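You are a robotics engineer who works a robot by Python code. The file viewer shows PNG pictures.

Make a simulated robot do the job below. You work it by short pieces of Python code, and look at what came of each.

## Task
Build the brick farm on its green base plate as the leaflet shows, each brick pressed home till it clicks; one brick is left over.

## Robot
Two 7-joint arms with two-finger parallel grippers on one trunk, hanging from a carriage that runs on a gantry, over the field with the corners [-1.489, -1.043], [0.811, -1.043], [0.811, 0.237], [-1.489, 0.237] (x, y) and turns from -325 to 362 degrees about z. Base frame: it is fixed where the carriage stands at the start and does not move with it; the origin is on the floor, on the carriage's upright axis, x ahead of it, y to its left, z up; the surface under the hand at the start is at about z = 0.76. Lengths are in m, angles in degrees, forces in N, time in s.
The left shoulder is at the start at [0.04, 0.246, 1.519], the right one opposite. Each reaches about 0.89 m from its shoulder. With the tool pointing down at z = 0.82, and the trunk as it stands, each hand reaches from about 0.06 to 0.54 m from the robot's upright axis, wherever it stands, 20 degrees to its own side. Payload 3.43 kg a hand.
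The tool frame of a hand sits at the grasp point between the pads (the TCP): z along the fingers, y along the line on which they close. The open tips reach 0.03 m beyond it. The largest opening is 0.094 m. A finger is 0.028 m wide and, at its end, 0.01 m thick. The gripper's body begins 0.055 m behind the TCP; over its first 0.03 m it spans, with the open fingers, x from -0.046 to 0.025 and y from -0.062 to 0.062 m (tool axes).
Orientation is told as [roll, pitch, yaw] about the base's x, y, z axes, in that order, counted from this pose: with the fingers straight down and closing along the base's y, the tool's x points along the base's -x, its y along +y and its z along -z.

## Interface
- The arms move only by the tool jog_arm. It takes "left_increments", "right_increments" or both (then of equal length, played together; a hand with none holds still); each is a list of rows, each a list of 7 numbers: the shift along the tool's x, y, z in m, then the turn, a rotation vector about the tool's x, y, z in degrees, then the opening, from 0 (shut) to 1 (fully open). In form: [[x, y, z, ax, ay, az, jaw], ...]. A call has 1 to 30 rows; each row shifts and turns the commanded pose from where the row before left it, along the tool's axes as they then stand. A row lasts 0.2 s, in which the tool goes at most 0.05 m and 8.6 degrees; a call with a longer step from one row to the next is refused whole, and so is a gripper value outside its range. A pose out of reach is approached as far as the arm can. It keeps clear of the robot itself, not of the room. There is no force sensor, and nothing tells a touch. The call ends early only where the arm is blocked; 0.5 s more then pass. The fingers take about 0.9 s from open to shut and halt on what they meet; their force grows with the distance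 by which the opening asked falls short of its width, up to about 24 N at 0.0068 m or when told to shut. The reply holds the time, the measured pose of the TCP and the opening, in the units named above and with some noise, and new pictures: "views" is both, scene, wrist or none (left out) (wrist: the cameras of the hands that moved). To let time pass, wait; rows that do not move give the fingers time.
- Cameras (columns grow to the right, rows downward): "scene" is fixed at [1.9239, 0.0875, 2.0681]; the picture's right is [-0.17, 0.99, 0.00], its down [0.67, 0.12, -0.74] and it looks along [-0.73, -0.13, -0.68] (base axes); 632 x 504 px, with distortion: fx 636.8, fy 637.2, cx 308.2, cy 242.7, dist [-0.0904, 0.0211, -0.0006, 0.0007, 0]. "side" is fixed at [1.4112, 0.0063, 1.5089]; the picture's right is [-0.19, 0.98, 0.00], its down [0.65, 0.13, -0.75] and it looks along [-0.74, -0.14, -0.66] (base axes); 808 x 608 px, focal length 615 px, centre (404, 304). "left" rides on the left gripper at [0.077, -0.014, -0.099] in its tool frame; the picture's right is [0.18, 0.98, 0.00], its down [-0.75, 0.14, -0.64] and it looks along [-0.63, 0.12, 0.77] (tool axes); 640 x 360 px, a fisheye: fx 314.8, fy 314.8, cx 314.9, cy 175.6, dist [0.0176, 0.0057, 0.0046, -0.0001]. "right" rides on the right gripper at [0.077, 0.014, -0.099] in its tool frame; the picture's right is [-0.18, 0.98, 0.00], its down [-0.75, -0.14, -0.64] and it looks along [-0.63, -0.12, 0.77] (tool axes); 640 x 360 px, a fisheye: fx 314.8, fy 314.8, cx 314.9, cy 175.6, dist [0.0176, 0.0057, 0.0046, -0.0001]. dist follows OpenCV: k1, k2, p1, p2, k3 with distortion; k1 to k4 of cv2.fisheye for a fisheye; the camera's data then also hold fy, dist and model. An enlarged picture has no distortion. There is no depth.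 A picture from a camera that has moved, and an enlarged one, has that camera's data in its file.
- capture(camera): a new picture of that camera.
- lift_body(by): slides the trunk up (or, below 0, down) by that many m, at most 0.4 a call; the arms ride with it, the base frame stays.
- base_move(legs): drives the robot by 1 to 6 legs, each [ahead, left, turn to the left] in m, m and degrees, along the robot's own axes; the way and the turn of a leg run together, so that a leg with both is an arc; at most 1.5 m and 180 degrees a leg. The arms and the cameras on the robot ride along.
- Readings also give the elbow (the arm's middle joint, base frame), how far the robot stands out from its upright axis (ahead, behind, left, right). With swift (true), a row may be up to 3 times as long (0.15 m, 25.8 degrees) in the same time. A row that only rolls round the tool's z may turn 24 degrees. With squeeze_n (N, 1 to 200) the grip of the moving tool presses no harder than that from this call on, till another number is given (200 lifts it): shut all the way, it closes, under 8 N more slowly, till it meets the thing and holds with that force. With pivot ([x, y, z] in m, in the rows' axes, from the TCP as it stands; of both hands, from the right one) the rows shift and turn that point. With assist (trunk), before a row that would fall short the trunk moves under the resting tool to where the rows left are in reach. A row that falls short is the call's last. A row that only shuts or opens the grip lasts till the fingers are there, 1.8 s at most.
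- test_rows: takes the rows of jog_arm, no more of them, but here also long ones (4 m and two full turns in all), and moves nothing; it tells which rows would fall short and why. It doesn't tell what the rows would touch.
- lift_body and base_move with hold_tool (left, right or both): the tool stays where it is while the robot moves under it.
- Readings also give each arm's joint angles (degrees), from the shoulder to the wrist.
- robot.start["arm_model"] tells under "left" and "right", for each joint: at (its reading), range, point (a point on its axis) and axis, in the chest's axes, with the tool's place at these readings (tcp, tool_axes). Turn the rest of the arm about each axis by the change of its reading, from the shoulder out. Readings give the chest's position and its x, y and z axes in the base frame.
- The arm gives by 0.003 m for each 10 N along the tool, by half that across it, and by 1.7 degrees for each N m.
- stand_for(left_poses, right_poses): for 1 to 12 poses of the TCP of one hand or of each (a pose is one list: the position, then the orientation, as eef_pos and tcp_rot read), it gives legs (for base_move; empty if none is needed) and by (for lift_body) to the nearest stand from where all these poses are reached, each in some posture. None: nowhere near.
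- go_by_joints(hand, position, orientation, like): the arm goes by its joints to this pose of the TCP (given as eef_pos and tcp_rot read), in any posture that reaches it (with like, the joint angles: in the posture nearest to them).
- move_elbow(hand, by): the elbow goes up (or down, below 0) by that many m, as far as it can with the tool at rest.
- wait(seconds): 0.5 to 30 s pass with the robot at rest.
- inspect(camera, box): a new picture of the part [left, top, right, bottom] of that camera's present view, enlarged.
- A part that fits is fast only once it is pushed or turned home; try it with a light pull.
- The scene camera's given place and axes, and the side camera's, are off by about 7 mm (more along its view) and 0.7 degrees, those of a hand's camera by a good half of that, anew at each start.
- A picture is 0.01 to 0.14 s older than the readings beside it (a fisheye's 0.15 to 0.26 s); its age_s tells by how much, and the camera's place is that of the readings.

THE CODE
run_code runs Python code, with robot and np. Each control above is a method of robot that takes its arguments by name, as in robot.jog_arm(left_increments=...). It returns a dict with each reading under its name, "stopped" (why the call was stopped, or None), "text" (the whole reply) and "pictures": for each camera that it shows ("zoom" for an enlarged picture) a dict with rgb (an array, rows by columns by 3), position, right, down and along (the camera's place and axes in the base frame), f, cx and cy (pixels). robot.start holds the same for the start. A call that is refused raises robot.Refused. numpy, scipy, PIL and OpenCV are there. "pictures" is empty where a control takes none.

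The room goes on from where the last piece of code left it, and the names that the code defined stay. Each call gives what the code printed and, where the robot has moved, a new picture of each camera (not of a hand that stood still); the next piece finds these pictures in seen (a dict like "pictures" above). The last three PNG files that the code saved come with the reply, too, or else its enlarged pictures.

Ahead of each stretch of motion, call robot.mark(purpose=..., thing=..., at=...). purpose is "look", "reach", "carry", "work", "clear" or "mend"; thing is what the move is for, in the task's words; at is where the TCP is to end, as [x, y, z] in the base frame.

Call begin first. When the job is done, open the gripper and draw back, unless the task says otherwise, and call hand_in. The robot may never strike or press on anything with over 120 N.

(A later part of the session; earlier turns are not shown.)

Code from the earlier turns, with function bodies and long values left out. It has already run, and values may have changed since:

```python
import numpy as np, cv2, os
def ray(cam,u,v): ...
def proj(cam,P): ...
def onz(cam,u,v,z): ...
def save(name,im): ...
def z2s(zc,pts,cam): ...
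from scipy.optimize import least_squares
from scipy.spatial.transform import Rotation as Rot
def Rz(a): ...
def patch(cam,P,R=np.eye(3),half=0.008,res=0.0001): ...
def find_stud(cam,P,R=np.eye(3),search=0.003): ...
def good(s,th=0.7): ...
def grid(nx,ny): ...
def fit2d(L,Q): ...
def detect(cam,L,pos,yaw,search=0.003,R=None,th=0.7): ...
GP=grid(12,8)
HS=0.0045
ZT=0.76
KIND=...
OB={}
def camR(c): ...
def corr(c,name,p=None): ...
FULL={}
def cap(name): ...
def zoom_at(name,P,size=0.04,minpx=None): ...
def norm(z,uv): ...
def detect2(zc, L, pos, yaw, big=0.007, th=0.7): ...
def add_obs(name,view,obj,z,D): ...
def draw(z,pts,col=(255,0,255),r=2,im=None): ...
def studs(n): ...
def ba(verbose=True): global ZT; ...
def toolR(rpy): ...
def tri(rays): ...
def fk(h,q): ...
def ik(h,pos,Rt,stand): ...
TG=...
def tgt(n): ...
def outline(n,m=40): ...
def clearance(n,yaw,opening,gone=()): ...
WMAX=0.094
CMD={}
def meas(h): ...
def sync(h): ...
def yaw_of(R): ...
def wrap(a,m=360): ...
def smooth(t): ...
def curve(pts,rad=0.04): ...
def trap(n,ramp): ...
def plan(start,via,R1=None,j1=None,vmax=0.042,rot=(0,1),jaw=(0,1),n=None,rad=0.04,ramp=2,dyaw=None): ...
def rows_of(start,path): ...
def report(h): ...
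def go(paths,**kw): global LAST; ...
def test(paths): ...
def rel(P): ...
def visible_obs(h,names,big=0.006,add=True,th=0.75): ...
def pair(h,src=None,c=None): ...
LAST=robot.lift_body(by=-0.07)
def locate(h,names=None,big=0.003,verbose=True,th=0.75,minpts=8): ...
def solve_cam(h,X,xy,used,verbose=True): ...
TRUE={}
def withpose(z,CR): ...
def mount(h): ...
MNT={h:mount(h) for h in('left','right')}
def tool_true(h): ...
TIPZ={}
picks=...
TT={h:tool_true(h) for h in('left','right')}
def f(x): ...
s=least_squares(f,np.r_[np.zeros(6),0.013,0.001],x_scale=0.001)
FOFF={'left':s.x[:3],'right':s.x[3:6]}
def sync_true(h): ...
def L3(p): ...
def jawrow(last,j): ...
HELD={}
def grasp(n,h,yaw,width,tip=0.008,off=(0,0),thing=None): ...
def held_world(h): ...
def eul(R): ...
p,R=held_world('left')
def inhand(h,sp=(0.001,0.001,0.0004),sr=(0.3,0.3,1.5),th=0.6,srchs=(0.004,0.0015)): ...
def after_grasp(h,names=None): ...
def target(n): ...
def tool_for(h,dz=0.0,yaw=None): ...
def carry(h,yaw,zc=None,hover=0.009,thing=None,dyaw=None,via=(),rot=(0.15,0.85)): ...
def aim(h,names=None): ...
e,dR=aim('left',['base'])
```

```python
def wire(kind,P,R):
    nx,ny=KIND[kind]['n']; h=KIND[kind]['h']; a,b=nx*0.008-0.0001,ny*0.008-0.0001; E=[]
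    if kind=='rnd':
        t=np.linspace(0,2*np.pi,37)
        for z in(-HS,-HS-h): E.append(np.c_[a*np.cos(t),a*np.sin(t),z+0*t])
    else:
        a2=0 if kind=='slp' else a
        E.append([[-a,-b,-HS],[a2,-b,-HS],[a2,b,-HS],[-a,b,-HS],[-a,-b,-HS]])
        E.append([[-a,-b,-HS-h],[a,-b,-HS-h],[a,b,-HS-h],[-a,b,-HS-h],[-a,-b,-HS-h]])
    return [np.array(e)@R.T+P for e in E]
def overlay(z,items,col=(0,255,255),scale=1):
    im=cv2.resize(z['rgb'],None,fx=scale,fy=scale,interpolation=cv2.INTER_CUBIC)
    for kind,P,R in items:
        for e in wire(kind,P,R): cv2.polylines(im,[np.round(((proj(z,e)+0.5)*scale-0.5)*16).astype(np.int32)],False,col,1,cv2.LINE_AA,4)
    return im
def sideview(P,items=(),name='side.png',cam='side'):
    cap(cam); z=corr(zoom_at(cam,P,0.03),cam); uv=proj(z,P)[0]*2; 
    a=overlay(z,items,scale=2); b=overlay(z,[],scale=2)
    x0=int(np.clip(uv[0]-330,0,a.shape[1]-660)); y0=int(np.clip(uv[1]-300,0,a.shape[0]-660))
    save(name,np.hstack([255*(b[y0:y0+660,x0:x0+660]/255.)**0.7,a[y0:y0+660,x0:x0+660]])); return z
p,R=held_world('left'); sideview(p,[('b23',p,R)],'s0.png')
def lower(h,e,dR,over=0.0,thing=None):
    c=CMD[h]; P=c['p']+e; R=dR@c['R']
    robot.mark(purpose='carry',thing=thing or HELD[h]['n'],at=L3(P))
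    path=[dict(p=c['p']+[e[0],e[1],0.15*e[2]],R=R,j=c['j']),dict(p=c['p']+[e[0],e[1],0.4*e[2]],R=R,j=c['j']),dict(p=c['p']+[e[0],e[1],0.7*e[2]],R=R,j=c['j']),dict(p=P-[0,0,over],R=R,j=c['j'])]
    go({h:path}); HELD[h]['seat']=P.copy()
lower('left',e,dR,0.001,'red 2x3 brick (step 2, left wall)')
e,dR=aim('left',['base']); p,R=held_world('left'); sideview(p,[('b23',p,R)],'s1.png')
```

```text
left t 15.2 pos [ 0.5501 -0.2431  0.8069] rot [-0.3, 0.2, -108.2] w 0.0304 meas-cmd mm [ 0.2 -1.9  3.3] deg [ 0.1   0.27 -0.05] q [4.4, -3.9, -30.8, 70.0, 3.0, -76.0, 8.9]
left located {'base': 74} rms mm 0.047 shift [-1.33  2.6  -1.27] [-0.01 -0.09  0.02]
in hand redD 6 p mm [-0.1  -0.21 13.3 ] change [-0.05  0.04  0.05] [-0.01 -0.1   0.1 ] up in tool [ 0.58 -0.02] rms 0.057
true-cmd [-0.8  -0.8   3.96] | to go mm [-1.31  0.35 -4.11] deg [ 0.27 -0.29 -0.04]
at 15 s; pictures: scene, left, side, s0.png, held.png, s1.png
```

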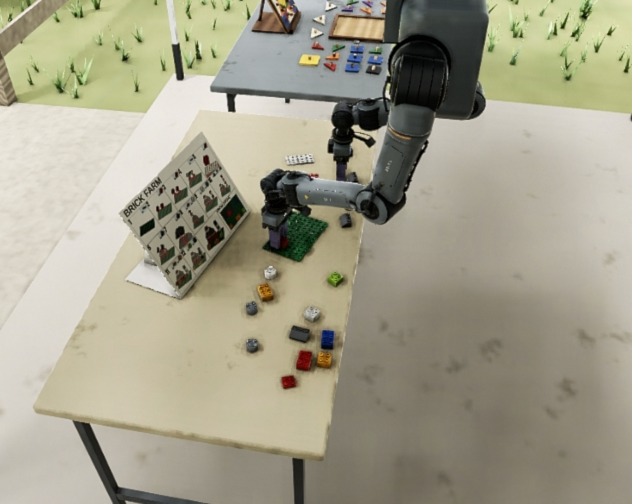

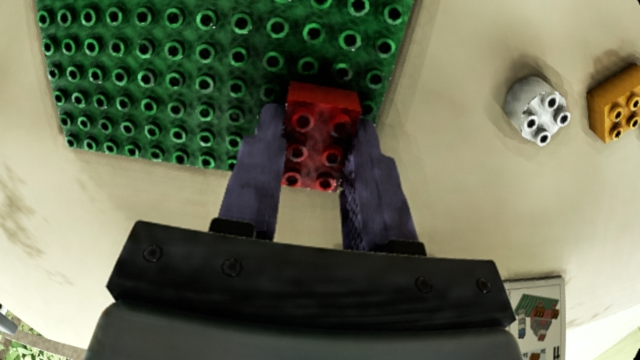

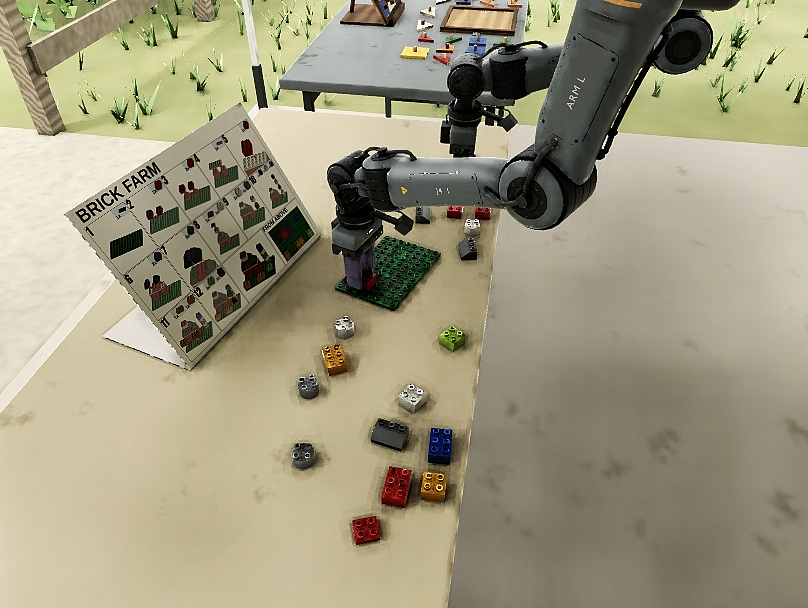

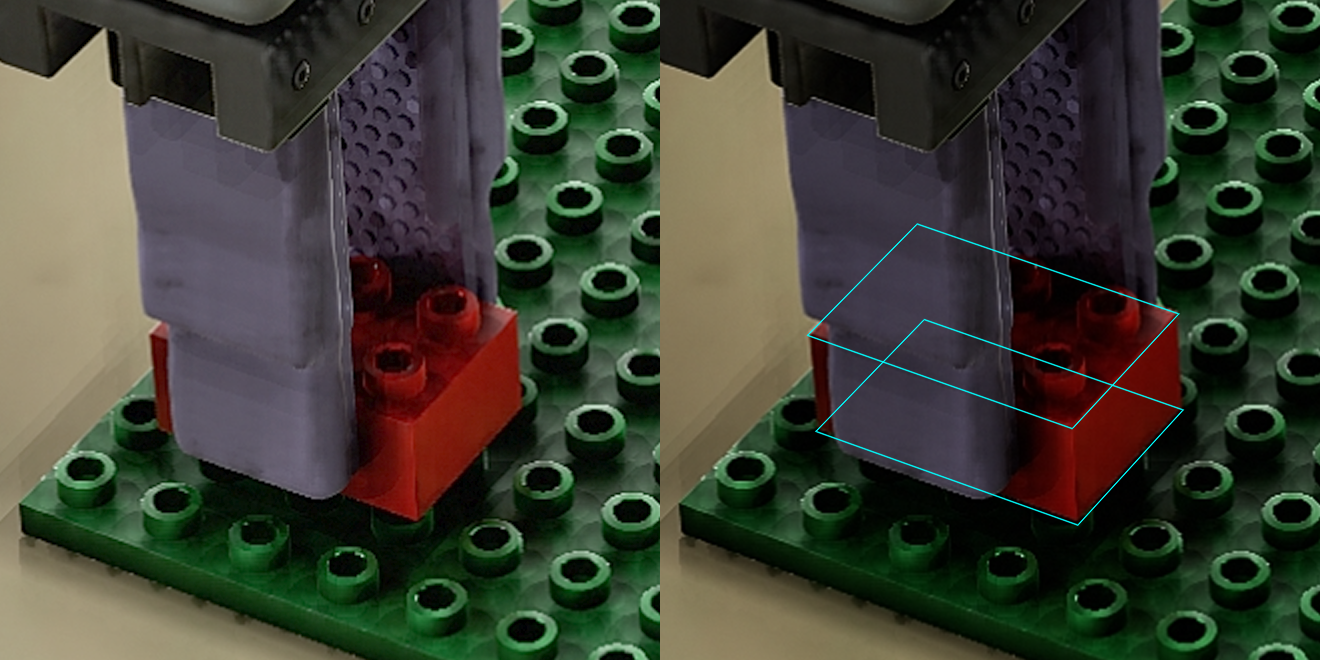

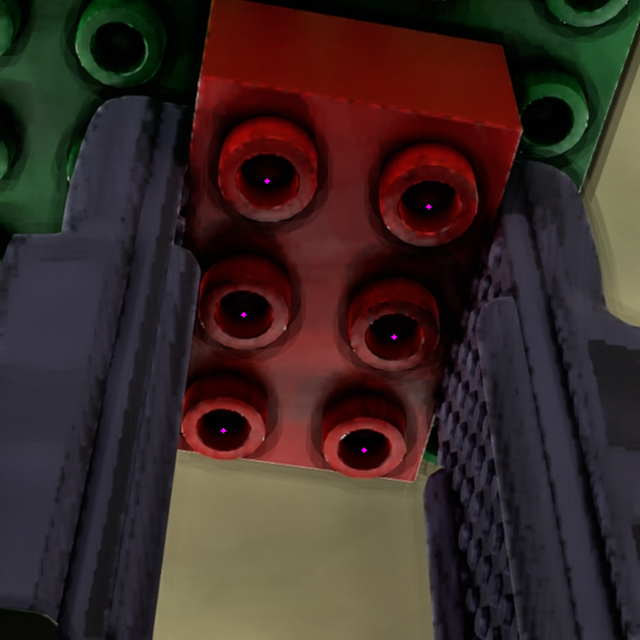

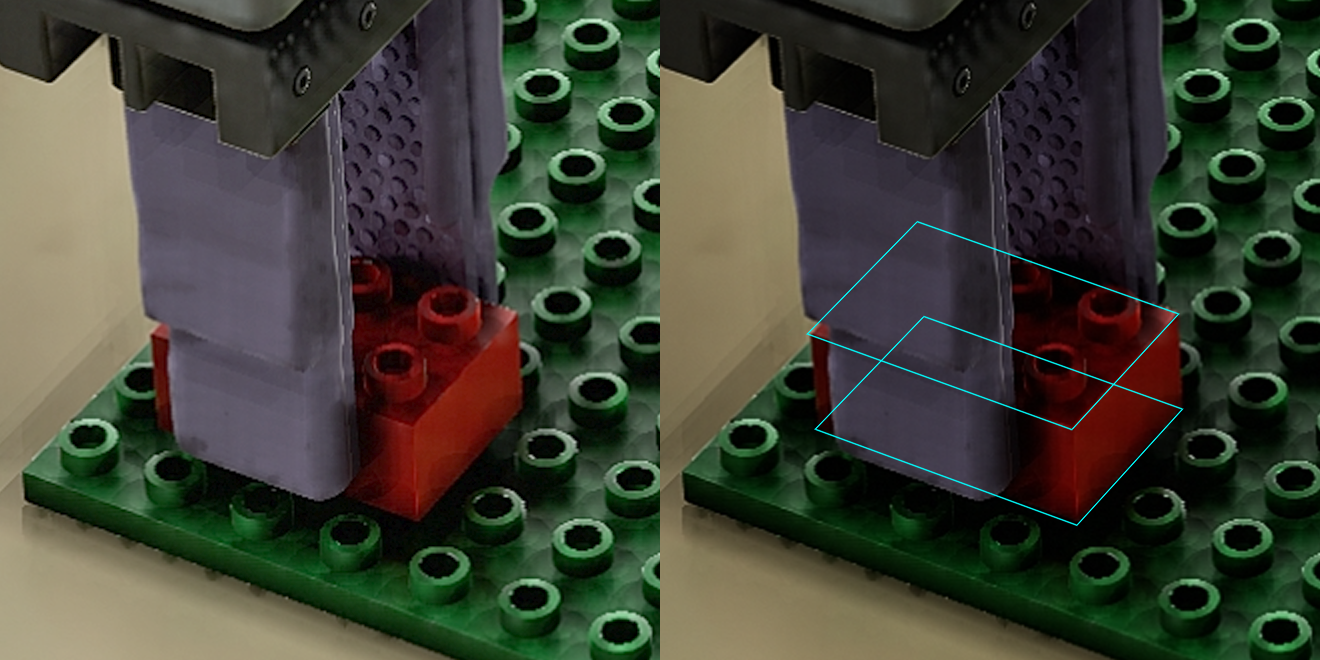

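```python
def base_from(cam='side',update=False,big=0.003):
    cap(cam); o=OB['base']; z=corr(zoom_at(cam,o['pos'],0.11),cam); D=detect2(z,GP,o['pos'],o['yaw'],big,th=0.8)
    l=np.array([d['l'] for d in D]);Q=np.array([d['Q'] for d in D]); t,a,s,e=fit2d(l,Q)
    for _ in range(2):
        r=np.linalg.norm((l@Rz(a).T)[:,:2]+t-Q[:,:2],axis=1); k=r<max(0.0003,2.5*np.median(r)); t,a,s,e=fit2d(l[k],Q[k])
    print('base by',cam,k.sum(),'moved mm',np.round((t-o['pos'][:2])*1000,2),'deg',round(a-o['yaw'],2),'scale',round(s,4),'rms',round(e*1000,2))
    if update: o['pos']=np.r_[t,o['pos'][2]]; o['yaw']=a
base_from()
p,R=held_world('left'); L=KIND['b23']['L']
zs_=corr(zoom_at('side',p,0.03),'side'); D=detect(zs_,L,p,0,0.002,R=R,th=0.5)
zh=withpose(HELD['left']['z'],TRUE['left'])
for d in D:
    s=find_stud(zh,p+R@d['l'],R,0.002)
    X=tri([ray(zs_,*d['uv']),ray(zh,*s['uv'])]); print(d['i'],round(d['score'],2),np.round((d['Q']-p-R@d['l'])*1000,2),np.round((X-p-R@d['l'])*1000,2))
print(np.round((p-tgt('redD'))*1000,2))
save('a.png',cv2.resize(np.hstack([patch(zh,p+R@l,R)[0] for l in L])*2.0,None,fx=1.5,fy=1.5))
```

```text
base by side 70 moved mm [-0.03 -0.03] deg 0.02 scale 1.0003 rms 0.07
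2 0.83 [-0.    0.27 -0.  ] [0.07 0.22 0.12]
5 0.78 [ 0.02  0.16 -0.  ] [-0.1   0.16 -0.13]
[ 1.24 -0.41  4.11]
at 15 s; pictures: a.png
```

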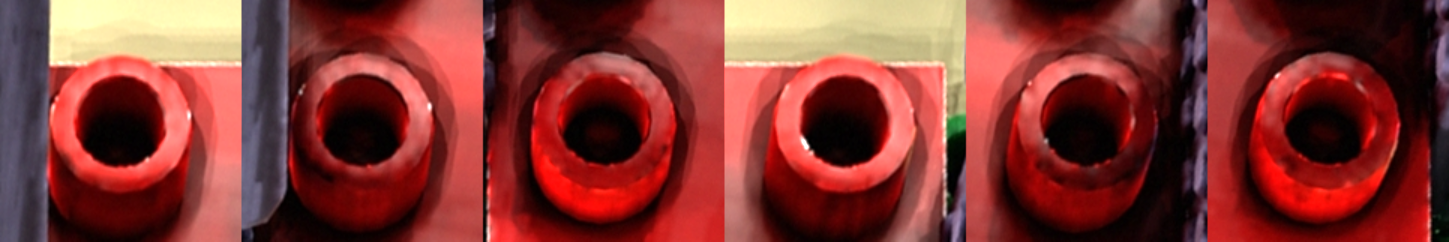

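```python
def nudge(h,steps,dR=np.eye(3)):
    c=CMD[h]; go({h:[dict(p=c['p']+np.array(s)/1000,R=dR@c['R'],j=c['j']) for s in steps]})
robot.mark(purpose='work',thing='red 2x3 brick (step 2, left wall)',at=L3(HELD['left']['seat']))
nudge('left',[[0,0,3.5],[-1.25,0.3,4.0]])
e,dR=aim('left',['base'])
```

```text
left t 15.8 pos [ 0.5499 -0.2432  0.807 ] rot [-0.1, 0.2, -108.0] w 0.0303 meas-cmd mm [ 1.3 -2.3 -0.6] deg [0.04 0.08 0.15] q [4.4, -3.8, -31.1, 70.2, 3.3, -76.1, 9.1]
left located {'base': 75} rms mm 0.047 shift [-0.03  1.29 -1.23] [ 0.06  0.17 -0.03]
in hand redD 6 p mm [-0.08 -0.2  13.28] change [ 0.01  0.01 -0.02] [ 0.04 -0.07  0.1 ] up in tool [0.65 0.02] rms 0.058
true-cmd [ 0.5  -1.23 -0.14] | to go mm [-1.39  0.45 -4.04] deg [ 0.21 -0.36  0.07]
at 16 s; pictures: scene, side, held.png
```

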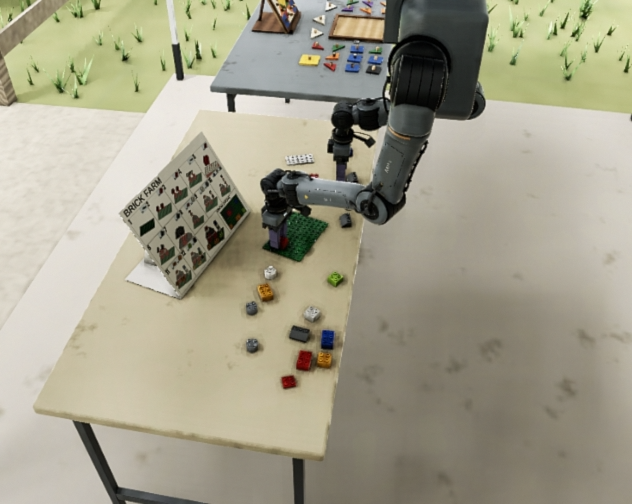

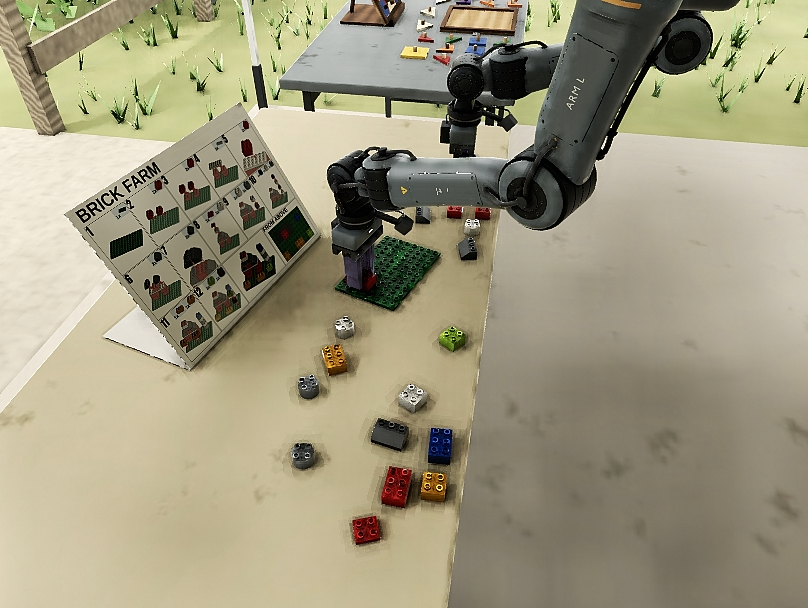

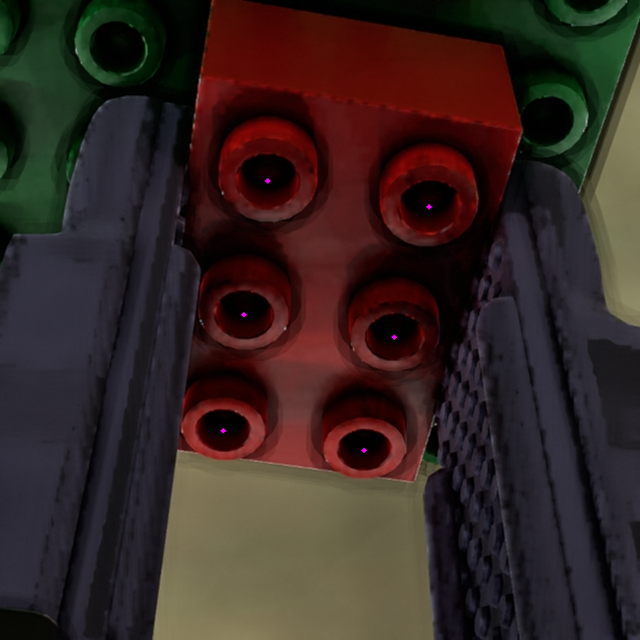

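```python
print(LAST['text'])
LAST=robot.wait(seconds=1.0); print(LAST['text'])
e,dR=aim('left',['base']); base_from()
```

```text
time_s: 15.8
left_eef_pos: [0.5499, -0.2432, 0.807]
left_tcp_rot: [-0.1, 0.2, -108.0]
left_width: 0.0303
left_joint angles: [4.4, -3.8, -31.1, 70.2, 3.3, -76.1, 9.1]
left_elbow: [0.7198, 0.0553, 1.1153]
right_eef_pos: [0.2725, -0.0913, 0.8754]
right_tcp_rot: [-0.2, 0.1, -87.7]
right_width: 0.0621
right_joint angles: [-33.7, 1.1, -2.1, 115.3, 3.0, -81.6, -2.0]
right_elbow: [0.2543, 0.2606, 1.1483]
left joints allow a turn about the tool's z of: [320.0, -50.0]
trunk travel left (down, up): [-0.682, 0.099]
robot x, y, heading: [0.5115, 0.1436, -89.1]
stands out: [0.439, 0.186, 0.31, 0.306]
chest position: [0.5104, 0.1435, 1.4482]
chest axes: [[0.0182, -0.9998, 0.0002], [0.9998, 0.0182, 0.0002], [-0.0002, 0.0002, 1.0]]
time_s: 16.8
left_eef_pos: [0.5499, -0.2432, 0.807]
left_tcp_rot: [-0.1, 0.2, -108.0]
left_width: 0.0303
left_joint angles: [4.4, -3.8, -31.1, 70.2, 3.2, -76.1, 9.1]
left_elbow: [0.718, 0.0513, 1.1174]
right_eef_pos: [0.2724, -0.0911, 0.8753]
right_tcp_rot: [-0.2, 0.1, -87.7]
right_width: 0.0621
right_joint angles: [-33.7, 1.0, -2.0, 115.2, 3.0, -81.6, -2.0]
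right_elbow: [0.2543, 0.2606, 1.1483]
trunk travel left (down, up): [-0.682, 0.099]
robot x, y, heading: [0.5115, 0.1437, -89.1]
stands out: [0.439, 0.186, 0.309, 0.306]
chest position: [0.5103, 0.1435, 1.4484]
chest axes: [[0.0182, -0.9998, 0.0002], [0.9998, 0.0182, 0.0001], [-0.0002, 0.0002, 1.0]]
left located {'base': 74} rms mm 0.049 shift [-0.47  1.61 -1.29] [-0.04  0.04  0.06]
in hand redD 6 p mm [-0.07 -0.2  13.26] change [ 0.02  0.   -0.02] [ 0.03 -0.02 -0.03] up in tool [0.67 0.05] rms 0.055
true-cmd [ 0.41 -1.11 -0.07] | to go mm [-1.31  0.32 -4.12] deg [ 0.33 -0.28 -0.06]
base by side 71 moved mm [-0.07 -0.27] deg 0.01 scale 1.0002 rms 0.08
at 17 s; pictures: scene, side, held.png
```

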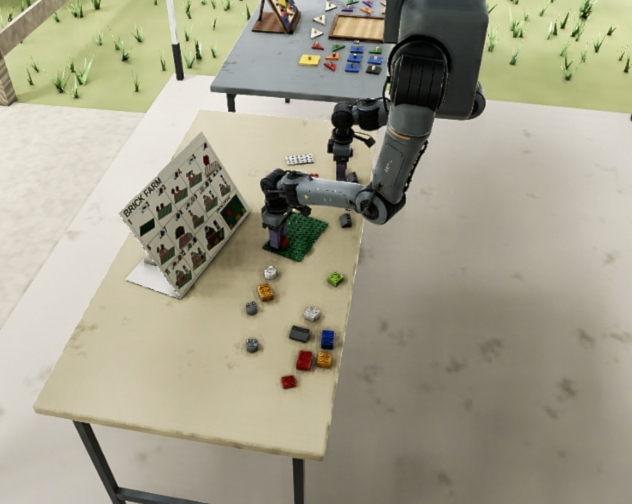

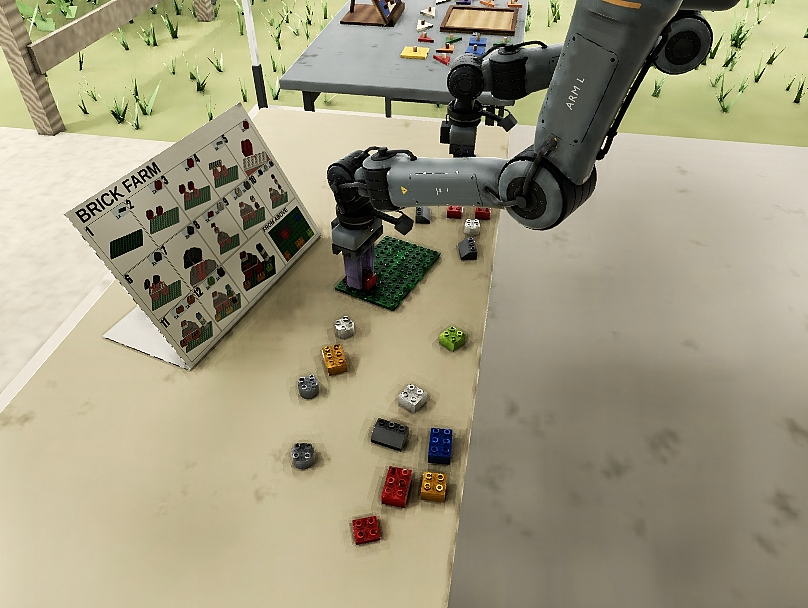

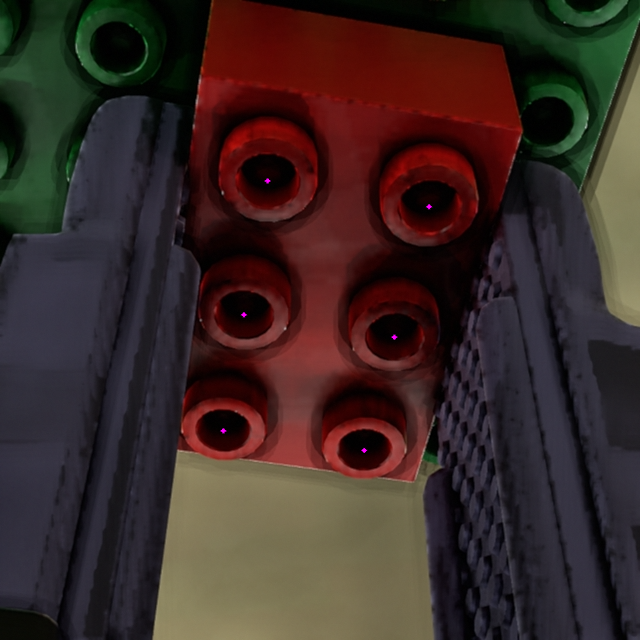

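```python
robot.mark(purpose='mend',thing='red 2x3 brick (step 2, left wall)',at=L3(HELD['left']['seat']))
nudge('left',[[0,0,1.5],[-0.8,0.1,2.5]])
base_from(update=True); e,dR=aim('left',['base'])
```

```text
left t 17.6 pos [ 0.5482 -0.2417  0.8064] rot [0.0, 0.4, -108.0] w 0.0303 meas-cmd mm [ 0.4 -0.9 -3.7] deg [ 0.2  -0.07  0.15] q [4.5, -3.8, -31.3, 70.1, 3.4, -76.2, 9.2]
base by side 71 moved mm [-0.11 -0.12] deg 0.05 scale 1.0003 rms 0.08
left located {'base': 75} rms mm 0.052 shift [-0.65  1.75 -0.13] [-0.06  0.06  0.11]
in hand redD 6 p mm [-0.07 -0.19 13.26] change [-0.    0.    0.01] [ 0.03 -0.02 -0.01] up in tool [0.69 0.08] rms 0.056
true-cmd [ 0.83 -0.93 -2.56] | to go mm [-1.02 -0.03 -4.13] deg [ 0.31 -0.24 -0.07]
at 18 s; pictures: scene, side, held.png
```

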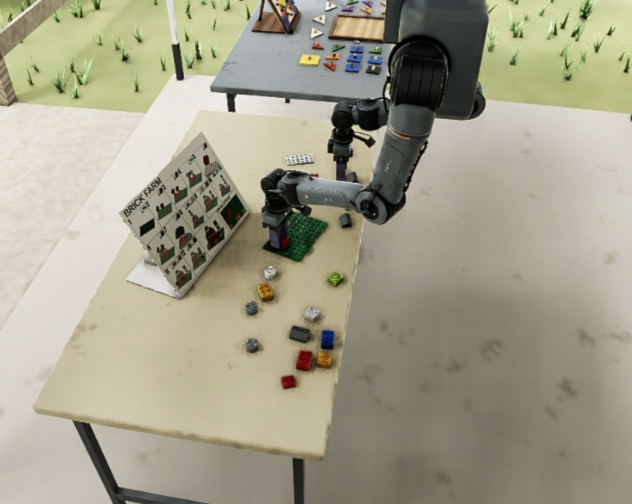

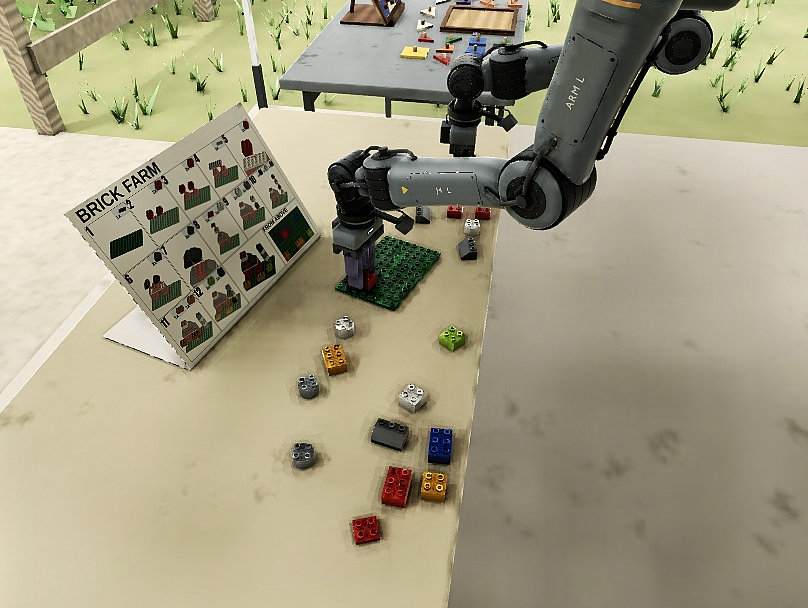

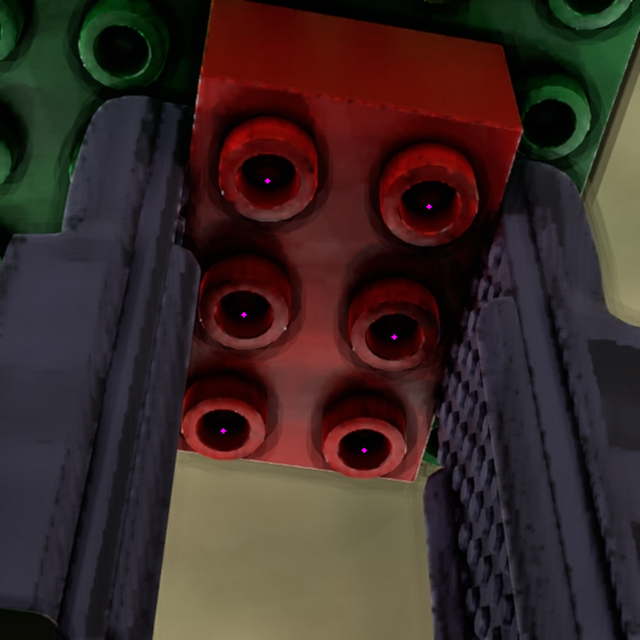

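```python
nudge('left',[[-1.1,0,0]])
base_from(update=True); e,dR=aim('left',['base'])
```

```text
left t 18.0 pos [ 0.5466 -0.2413  0.8071] rot [0.0, 0.4, -108.0] w 0.0303 meas-cmd mm [-0.1 -0.5 -3. ] deg [ 0.2  -0.07  0.15] q [4.6, -3.9, -31.5, 69.9, 3.5, -76.2, 9.3]
base by side 72 moved mm [-0.74  0.17] deg -0.18 scale 1.0003 rms 0.08
left located {'base': 74} rms mm 0.047 shift [-1.75  2.64 -0.69] [ 0.04 -0.07  0.  ]
in hand redD 6 p mm [-0.08 -0.19 13.28] change [-0.01 -0.    0.01] [ 0.03 -0.01  0.05] up in tool [0.7  0.11] rms 0.054
true-cmd [-0.12 -0.66 -2.63] | to go mm [ 0.16 -0.28 -4.05] deg [ 0.17 -0.23 -0.04]
at 18 s; pictures: scene, side, held.png
```

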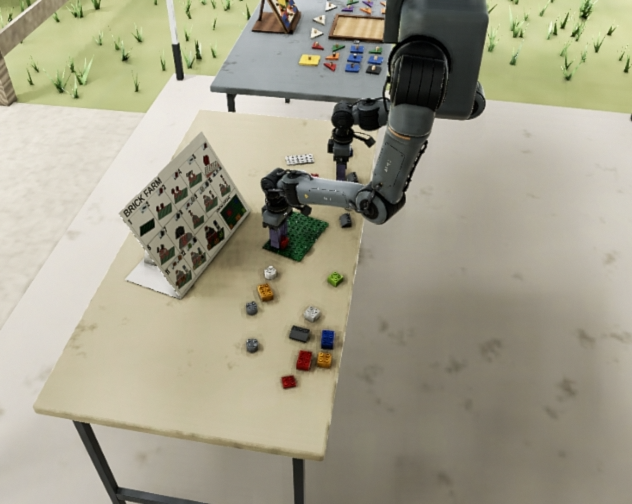

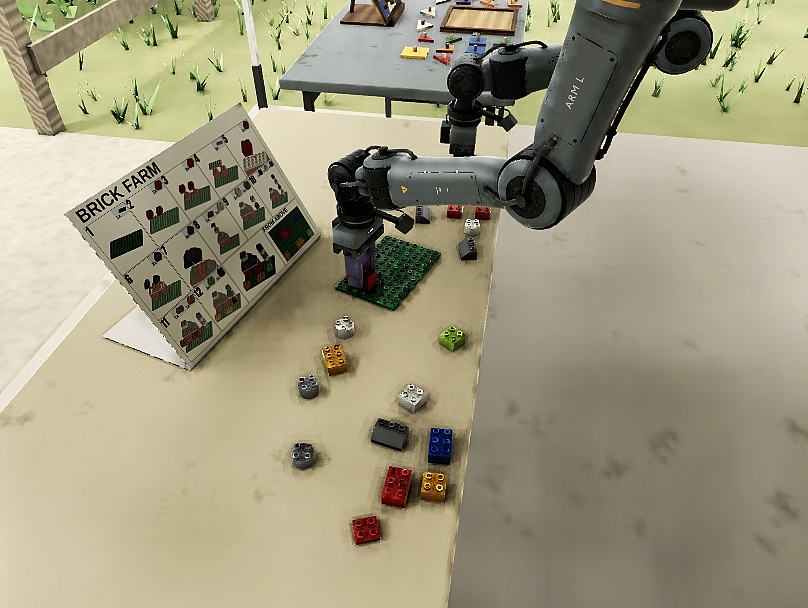

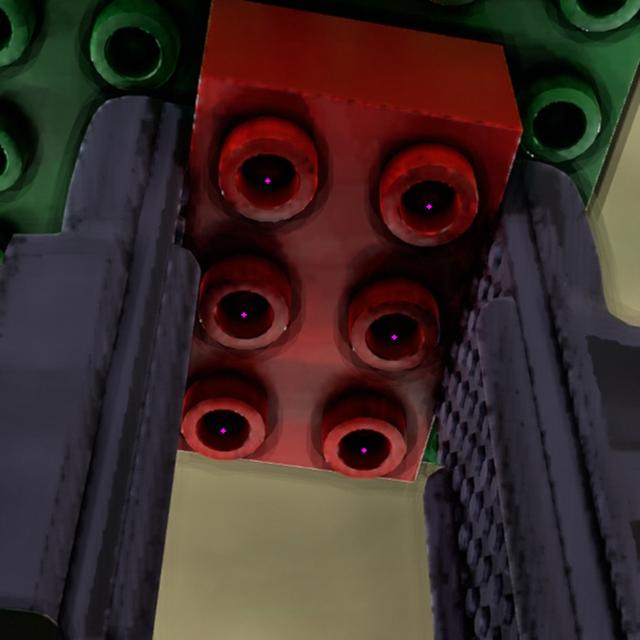

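```python
robot.mark(purpose='work',thing='red 2x3 brick (step 2, left wall)',at=L3(tool_for('left')[0]))
nudge('left',[[0.1,-0.1,-3],[0.15,-0.2,-6],[0.15,-0.2,-9.5]])
base_from(update=True); e,dR=aim('left',['base'])
```

```text
left t 18.9 pos [ 0.5454 -0.2426  0.8036] rot [0.1, 0.5, -108.0] w 0.0304 meas-cmd mm [-1.5 -1.6  3. ] deg [ 0.26 -0.2   0.15] q [5.2, -4.3, -31.5, 68.3, 3.5, -75.5, 9.3]
base by side 72 moved mm [-1.02 -0.2 ] deg 0.01 scale 1.0002 rms 0.08
left located {'base': 75} rms mm 0.15 shift [-1.58  2.62  0.86] [ 0.15  0.09 -0.  ]
in hand redD 6 p mm [-0.12 -0.19 13.34] change [-0.04  0.    0.06] [ 0.01 -0.02 -0.02] up in tool [0.72 0.12] rms 0.054
true-cmd [-1.08 -1.33  4.6 ] | to go mm [-0.03  0.44 -1.72] deg [ 0.04 -0.08 -0.07]
at 19 s; pictures: scene, left, side, held.png
```

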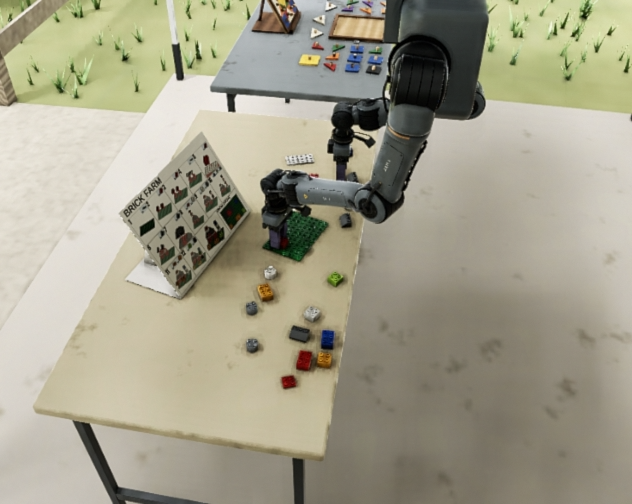

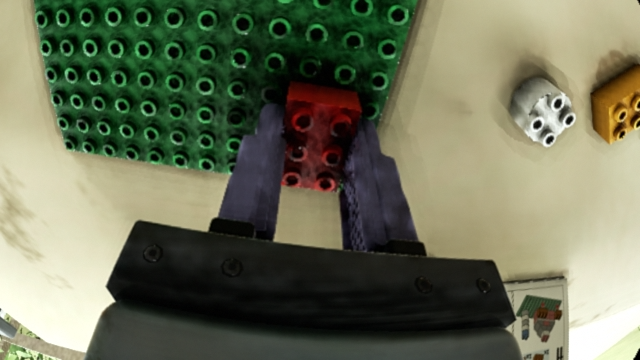

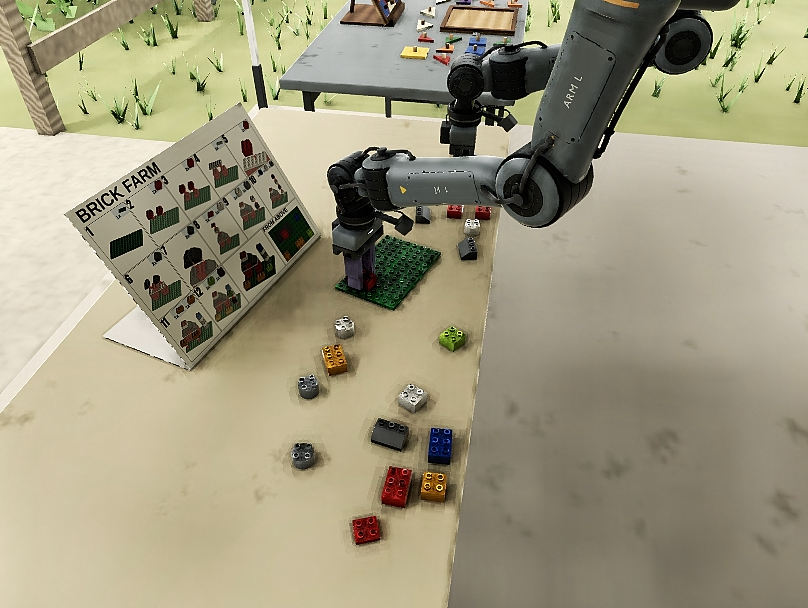

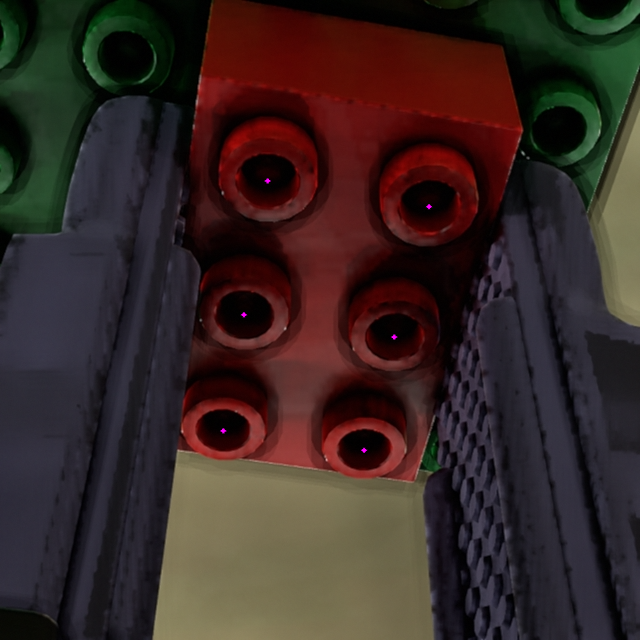

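```python
base_from(update=True); e,dR=aim('left',['base']); p,R=held_world('left'); z=sideview(p,[('b23',*target('redD'))],'s1.png')
def side_height(n,cam='side',th=0.55):
    cap(cam); P,R=target(n); L=KIND[OB[n]['kind']]['L']; z=corr(zoom_at(cam,P,0.05 if n=='wplate' else 0.03),cam); D=detect(z,L,P,0,0.0045,R=R,th=th); out=[]
    for d in D:
        o,r=ray(z,*d['uv']); X=P+R@d['l']; A=np.c_[r,[0,0,-1],np.cross(r,[0,0,1])/np.hypot(*r[:2])]; s=np.linalg.solve(A,X-o); out.append((d['i'],round(s[1]*1000,2),round(s[2]*1000,2)))
    print(n,cam,'(stud, high by, aside) mm',[tuple(float(x) for x in o) for o in out]); return out
side_height('redD')
```

```text
base by side 72 moved mm [-0. -0.] deg -0.0 scale 1.0002 rms 0.08
left located {'base': 75} rms mm 0.152 shift [-1.58  2.62  0.87] [ 0.15  0.09 -0.  ]
in hand redD 6 p mm [-0.14 -0.19 13.37] change [-0.03  0.01  0.04] [ 0.01 -0.02  0.  ] up in tool [0.74 0.13] rms 0.053
true-cmd [-1.08 -1.33  4.61] | to go mm [-0.03  0.46 -1.69] deg [ 0.06 -0.09 -0.07]
redD side (stud, high by, aside) mm [(2.0, 0.53, 0.07), (5.0, 0.51, 0.05)]
at 19 s; pictures: held.png, s1.png
```

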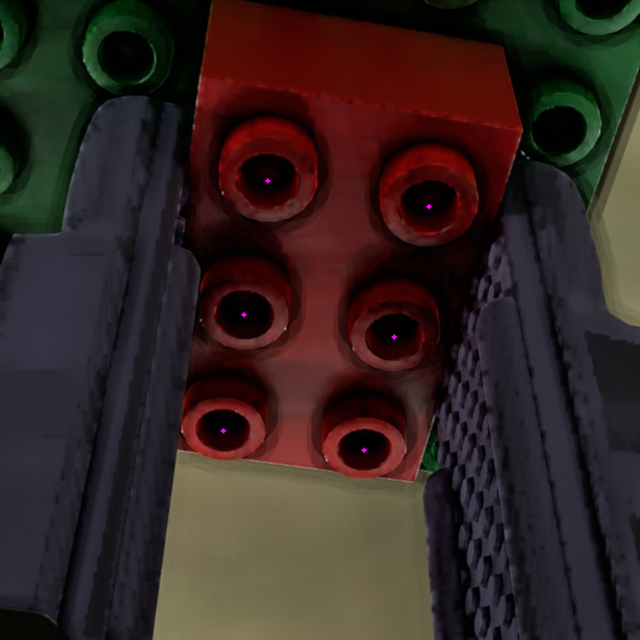

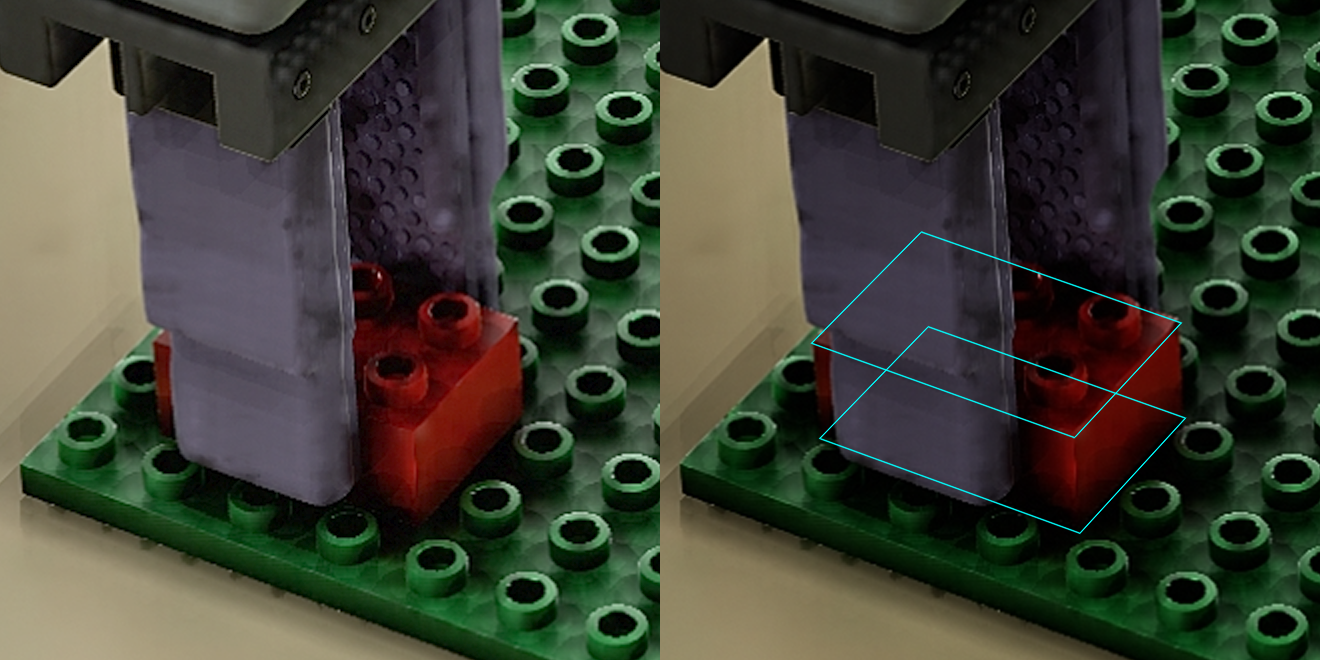

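```python
LAST=robot.wait(seconds=0.5); report('left')
base_from(update=True); e,dR=aim('left',['base']); side_height('redD')
```

```text
left t 19.4 pos [ 0.5454 -0.2426  0.8036] rot [0.1, 0.5, -108.0] w 0.0303 meas-cmd mm [-1.5 -1.6  3. ] deg [ 0.26 -0.2   0.15] q [5.2, -4.3, -31.5, 68.3, 3.5, -75.5, 9.3]
base by side 72 moved mm [-0.49 -0.68] deg 0.03 scale 1.0002 rms 0.09
left located {'base': 76} rms mm 0.206 shift [-1.96  2.26 -1.17] [0.07 0.11 0.01]
in hand redD 6 p mm [-0.11 -0.2  13.28] change [ 0.03 -0.01 -0.09] [-0.01 -0.08  0.08] up in tool [0.82 0.12] rms 0.051
true-cmd [-1.58 -1.96  2.71] | to go mm [-0.01  0.38  0.12] deg [ 0.23 -0.13  0.02]
redD side (stud, high by, aside) mm [(2.0, 0.04, 0.09), (5.0, -0.03, 0.05)]
at 19 s; pictures: scene, side, held.png
```

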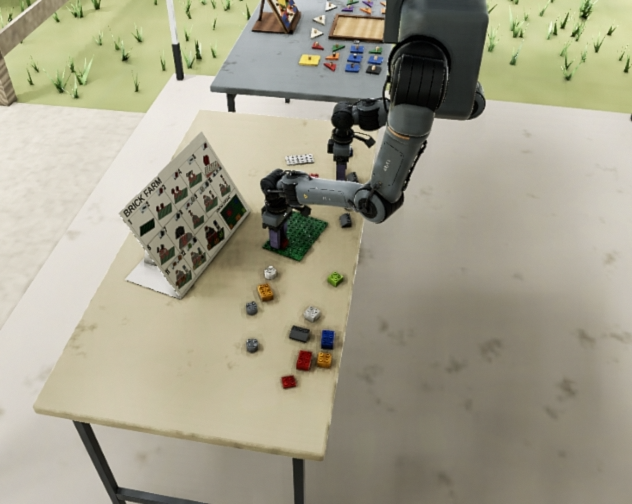

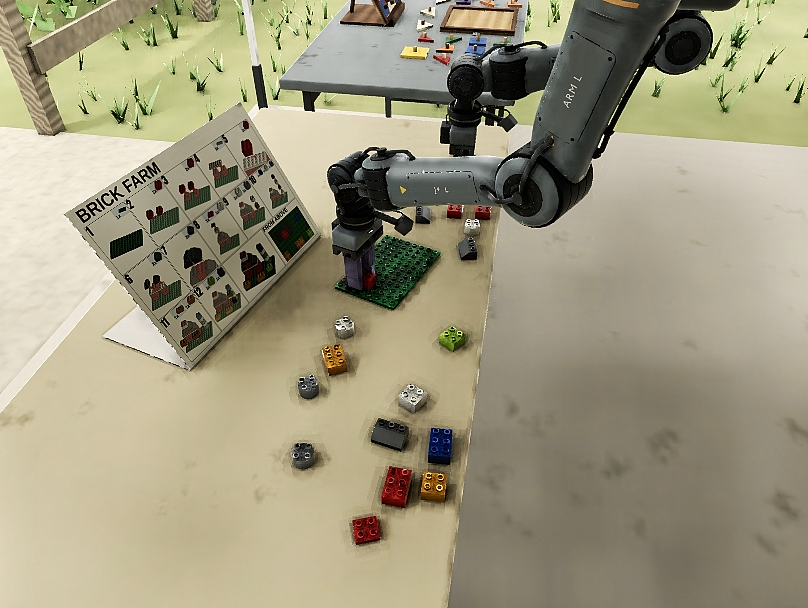

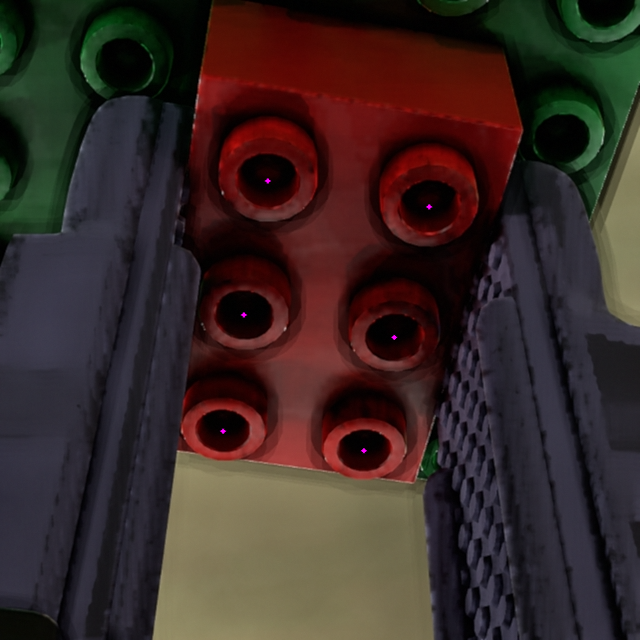

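```python
def solve_cam(h,X,xy,used,verbose=True):
    c=corr(FULL[h],h); X=np.array(X).reshape(-1,3);xy=np.array(xy).reshape(-1,2); C0=c['position'];Rc=camR(c); n0=len(X)
    def f(p):
        k=(X-C0-Rc@p[:3])@(Rc@Rot.from_rotvec(p[3:]).as_matrix())
        return np.r_[((k[:,:2]/k[:,2:]-xy)*k[:,2:]).ravel()/0.00008,p[:3]/0.0015,p[3:]/np.radians(0.12)]
    for it in range(2):
        s=least_squares(f,np.zeros(6),x_scale=0.001,loss='soft_l1',f_scale=2); p=s.x
        if it==0 and len(X)>6:
            k=np.linalg.norm(s.fun[:-6].reshape(-1,2),axis=1)<3.5; X=X[k];xy=xy[k]
    if verbose: print(h,'located',used,'dropped',n0-len(X),'rms mm',round(np.sqrt((s.fun[:-6]**2).mean())*0.08,3) if len(X) else None,'shift',np.round(Rc@p[:3]*1000,2),np.round(np.degrees(Rc@p[3:]),2))
    TRUE[h]=(C0+Rc@p[:3],Rc@Rot.from_rotvec(p[3:]).as_matrix()); return TRUE[h]
def settle(h=None):
    global LAST
    LAST=robot.wait(seconds=0.5)
robot.mark(purpose='work',thing='red 2x3 brick (step 2, left wall)',at=L3(tool_for('left')[0]))
nudge('left',[[0,0,-3.5],[0,0,-3.5],[0,0,1],[0,0,4.5],[0,0,6.5]]); settle()
base_from(); e,dR=aim('left',['base']); side_height('redD'); sideview(tgt('redD'),[('b23',*target('redD'))],'s1.png')
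```

```text
left t 20.6 pos [ 0.5471 -0.2419  0.8027] rot [0.1, 0.4, -108.0] w 0.0303 meas-cmd mm [ 0.2 -0.9 -4.4] deg [ 0.16 -0.17  0.15] q [4.9, -4.1, -31.4, 68.9, 3.4, -75.6, 9.2]
base by side 72 moved mm [0.52 0.25] deg -0.01 scale 0.9995 rms 0.12
left located {'base': 76} dropped 1 rms mm 0.048 shift [-3.01  1.69 -1.11] [ 0.11  0.14 -0.  ]
in hand redD 6 p mm [-0.13 -0.2  13.13] change [-0.02 -0.   -0.15] [-0.02 -0.15 -0.03] up in tool [0.96 0.09] rms 0.058
true-cmd [-1.51 -1.95 -4.12] | to go mm [-0.08  0.35  0.3 ] deg [ 0.44 -0.31 -0.01]
redD side (stud, high by, aside) mm [(2.0, -0.34, -0.26), (5.0, -0.53, -0.13)]
at 21 s; pictures: scene, side, held.png, s1.png
```

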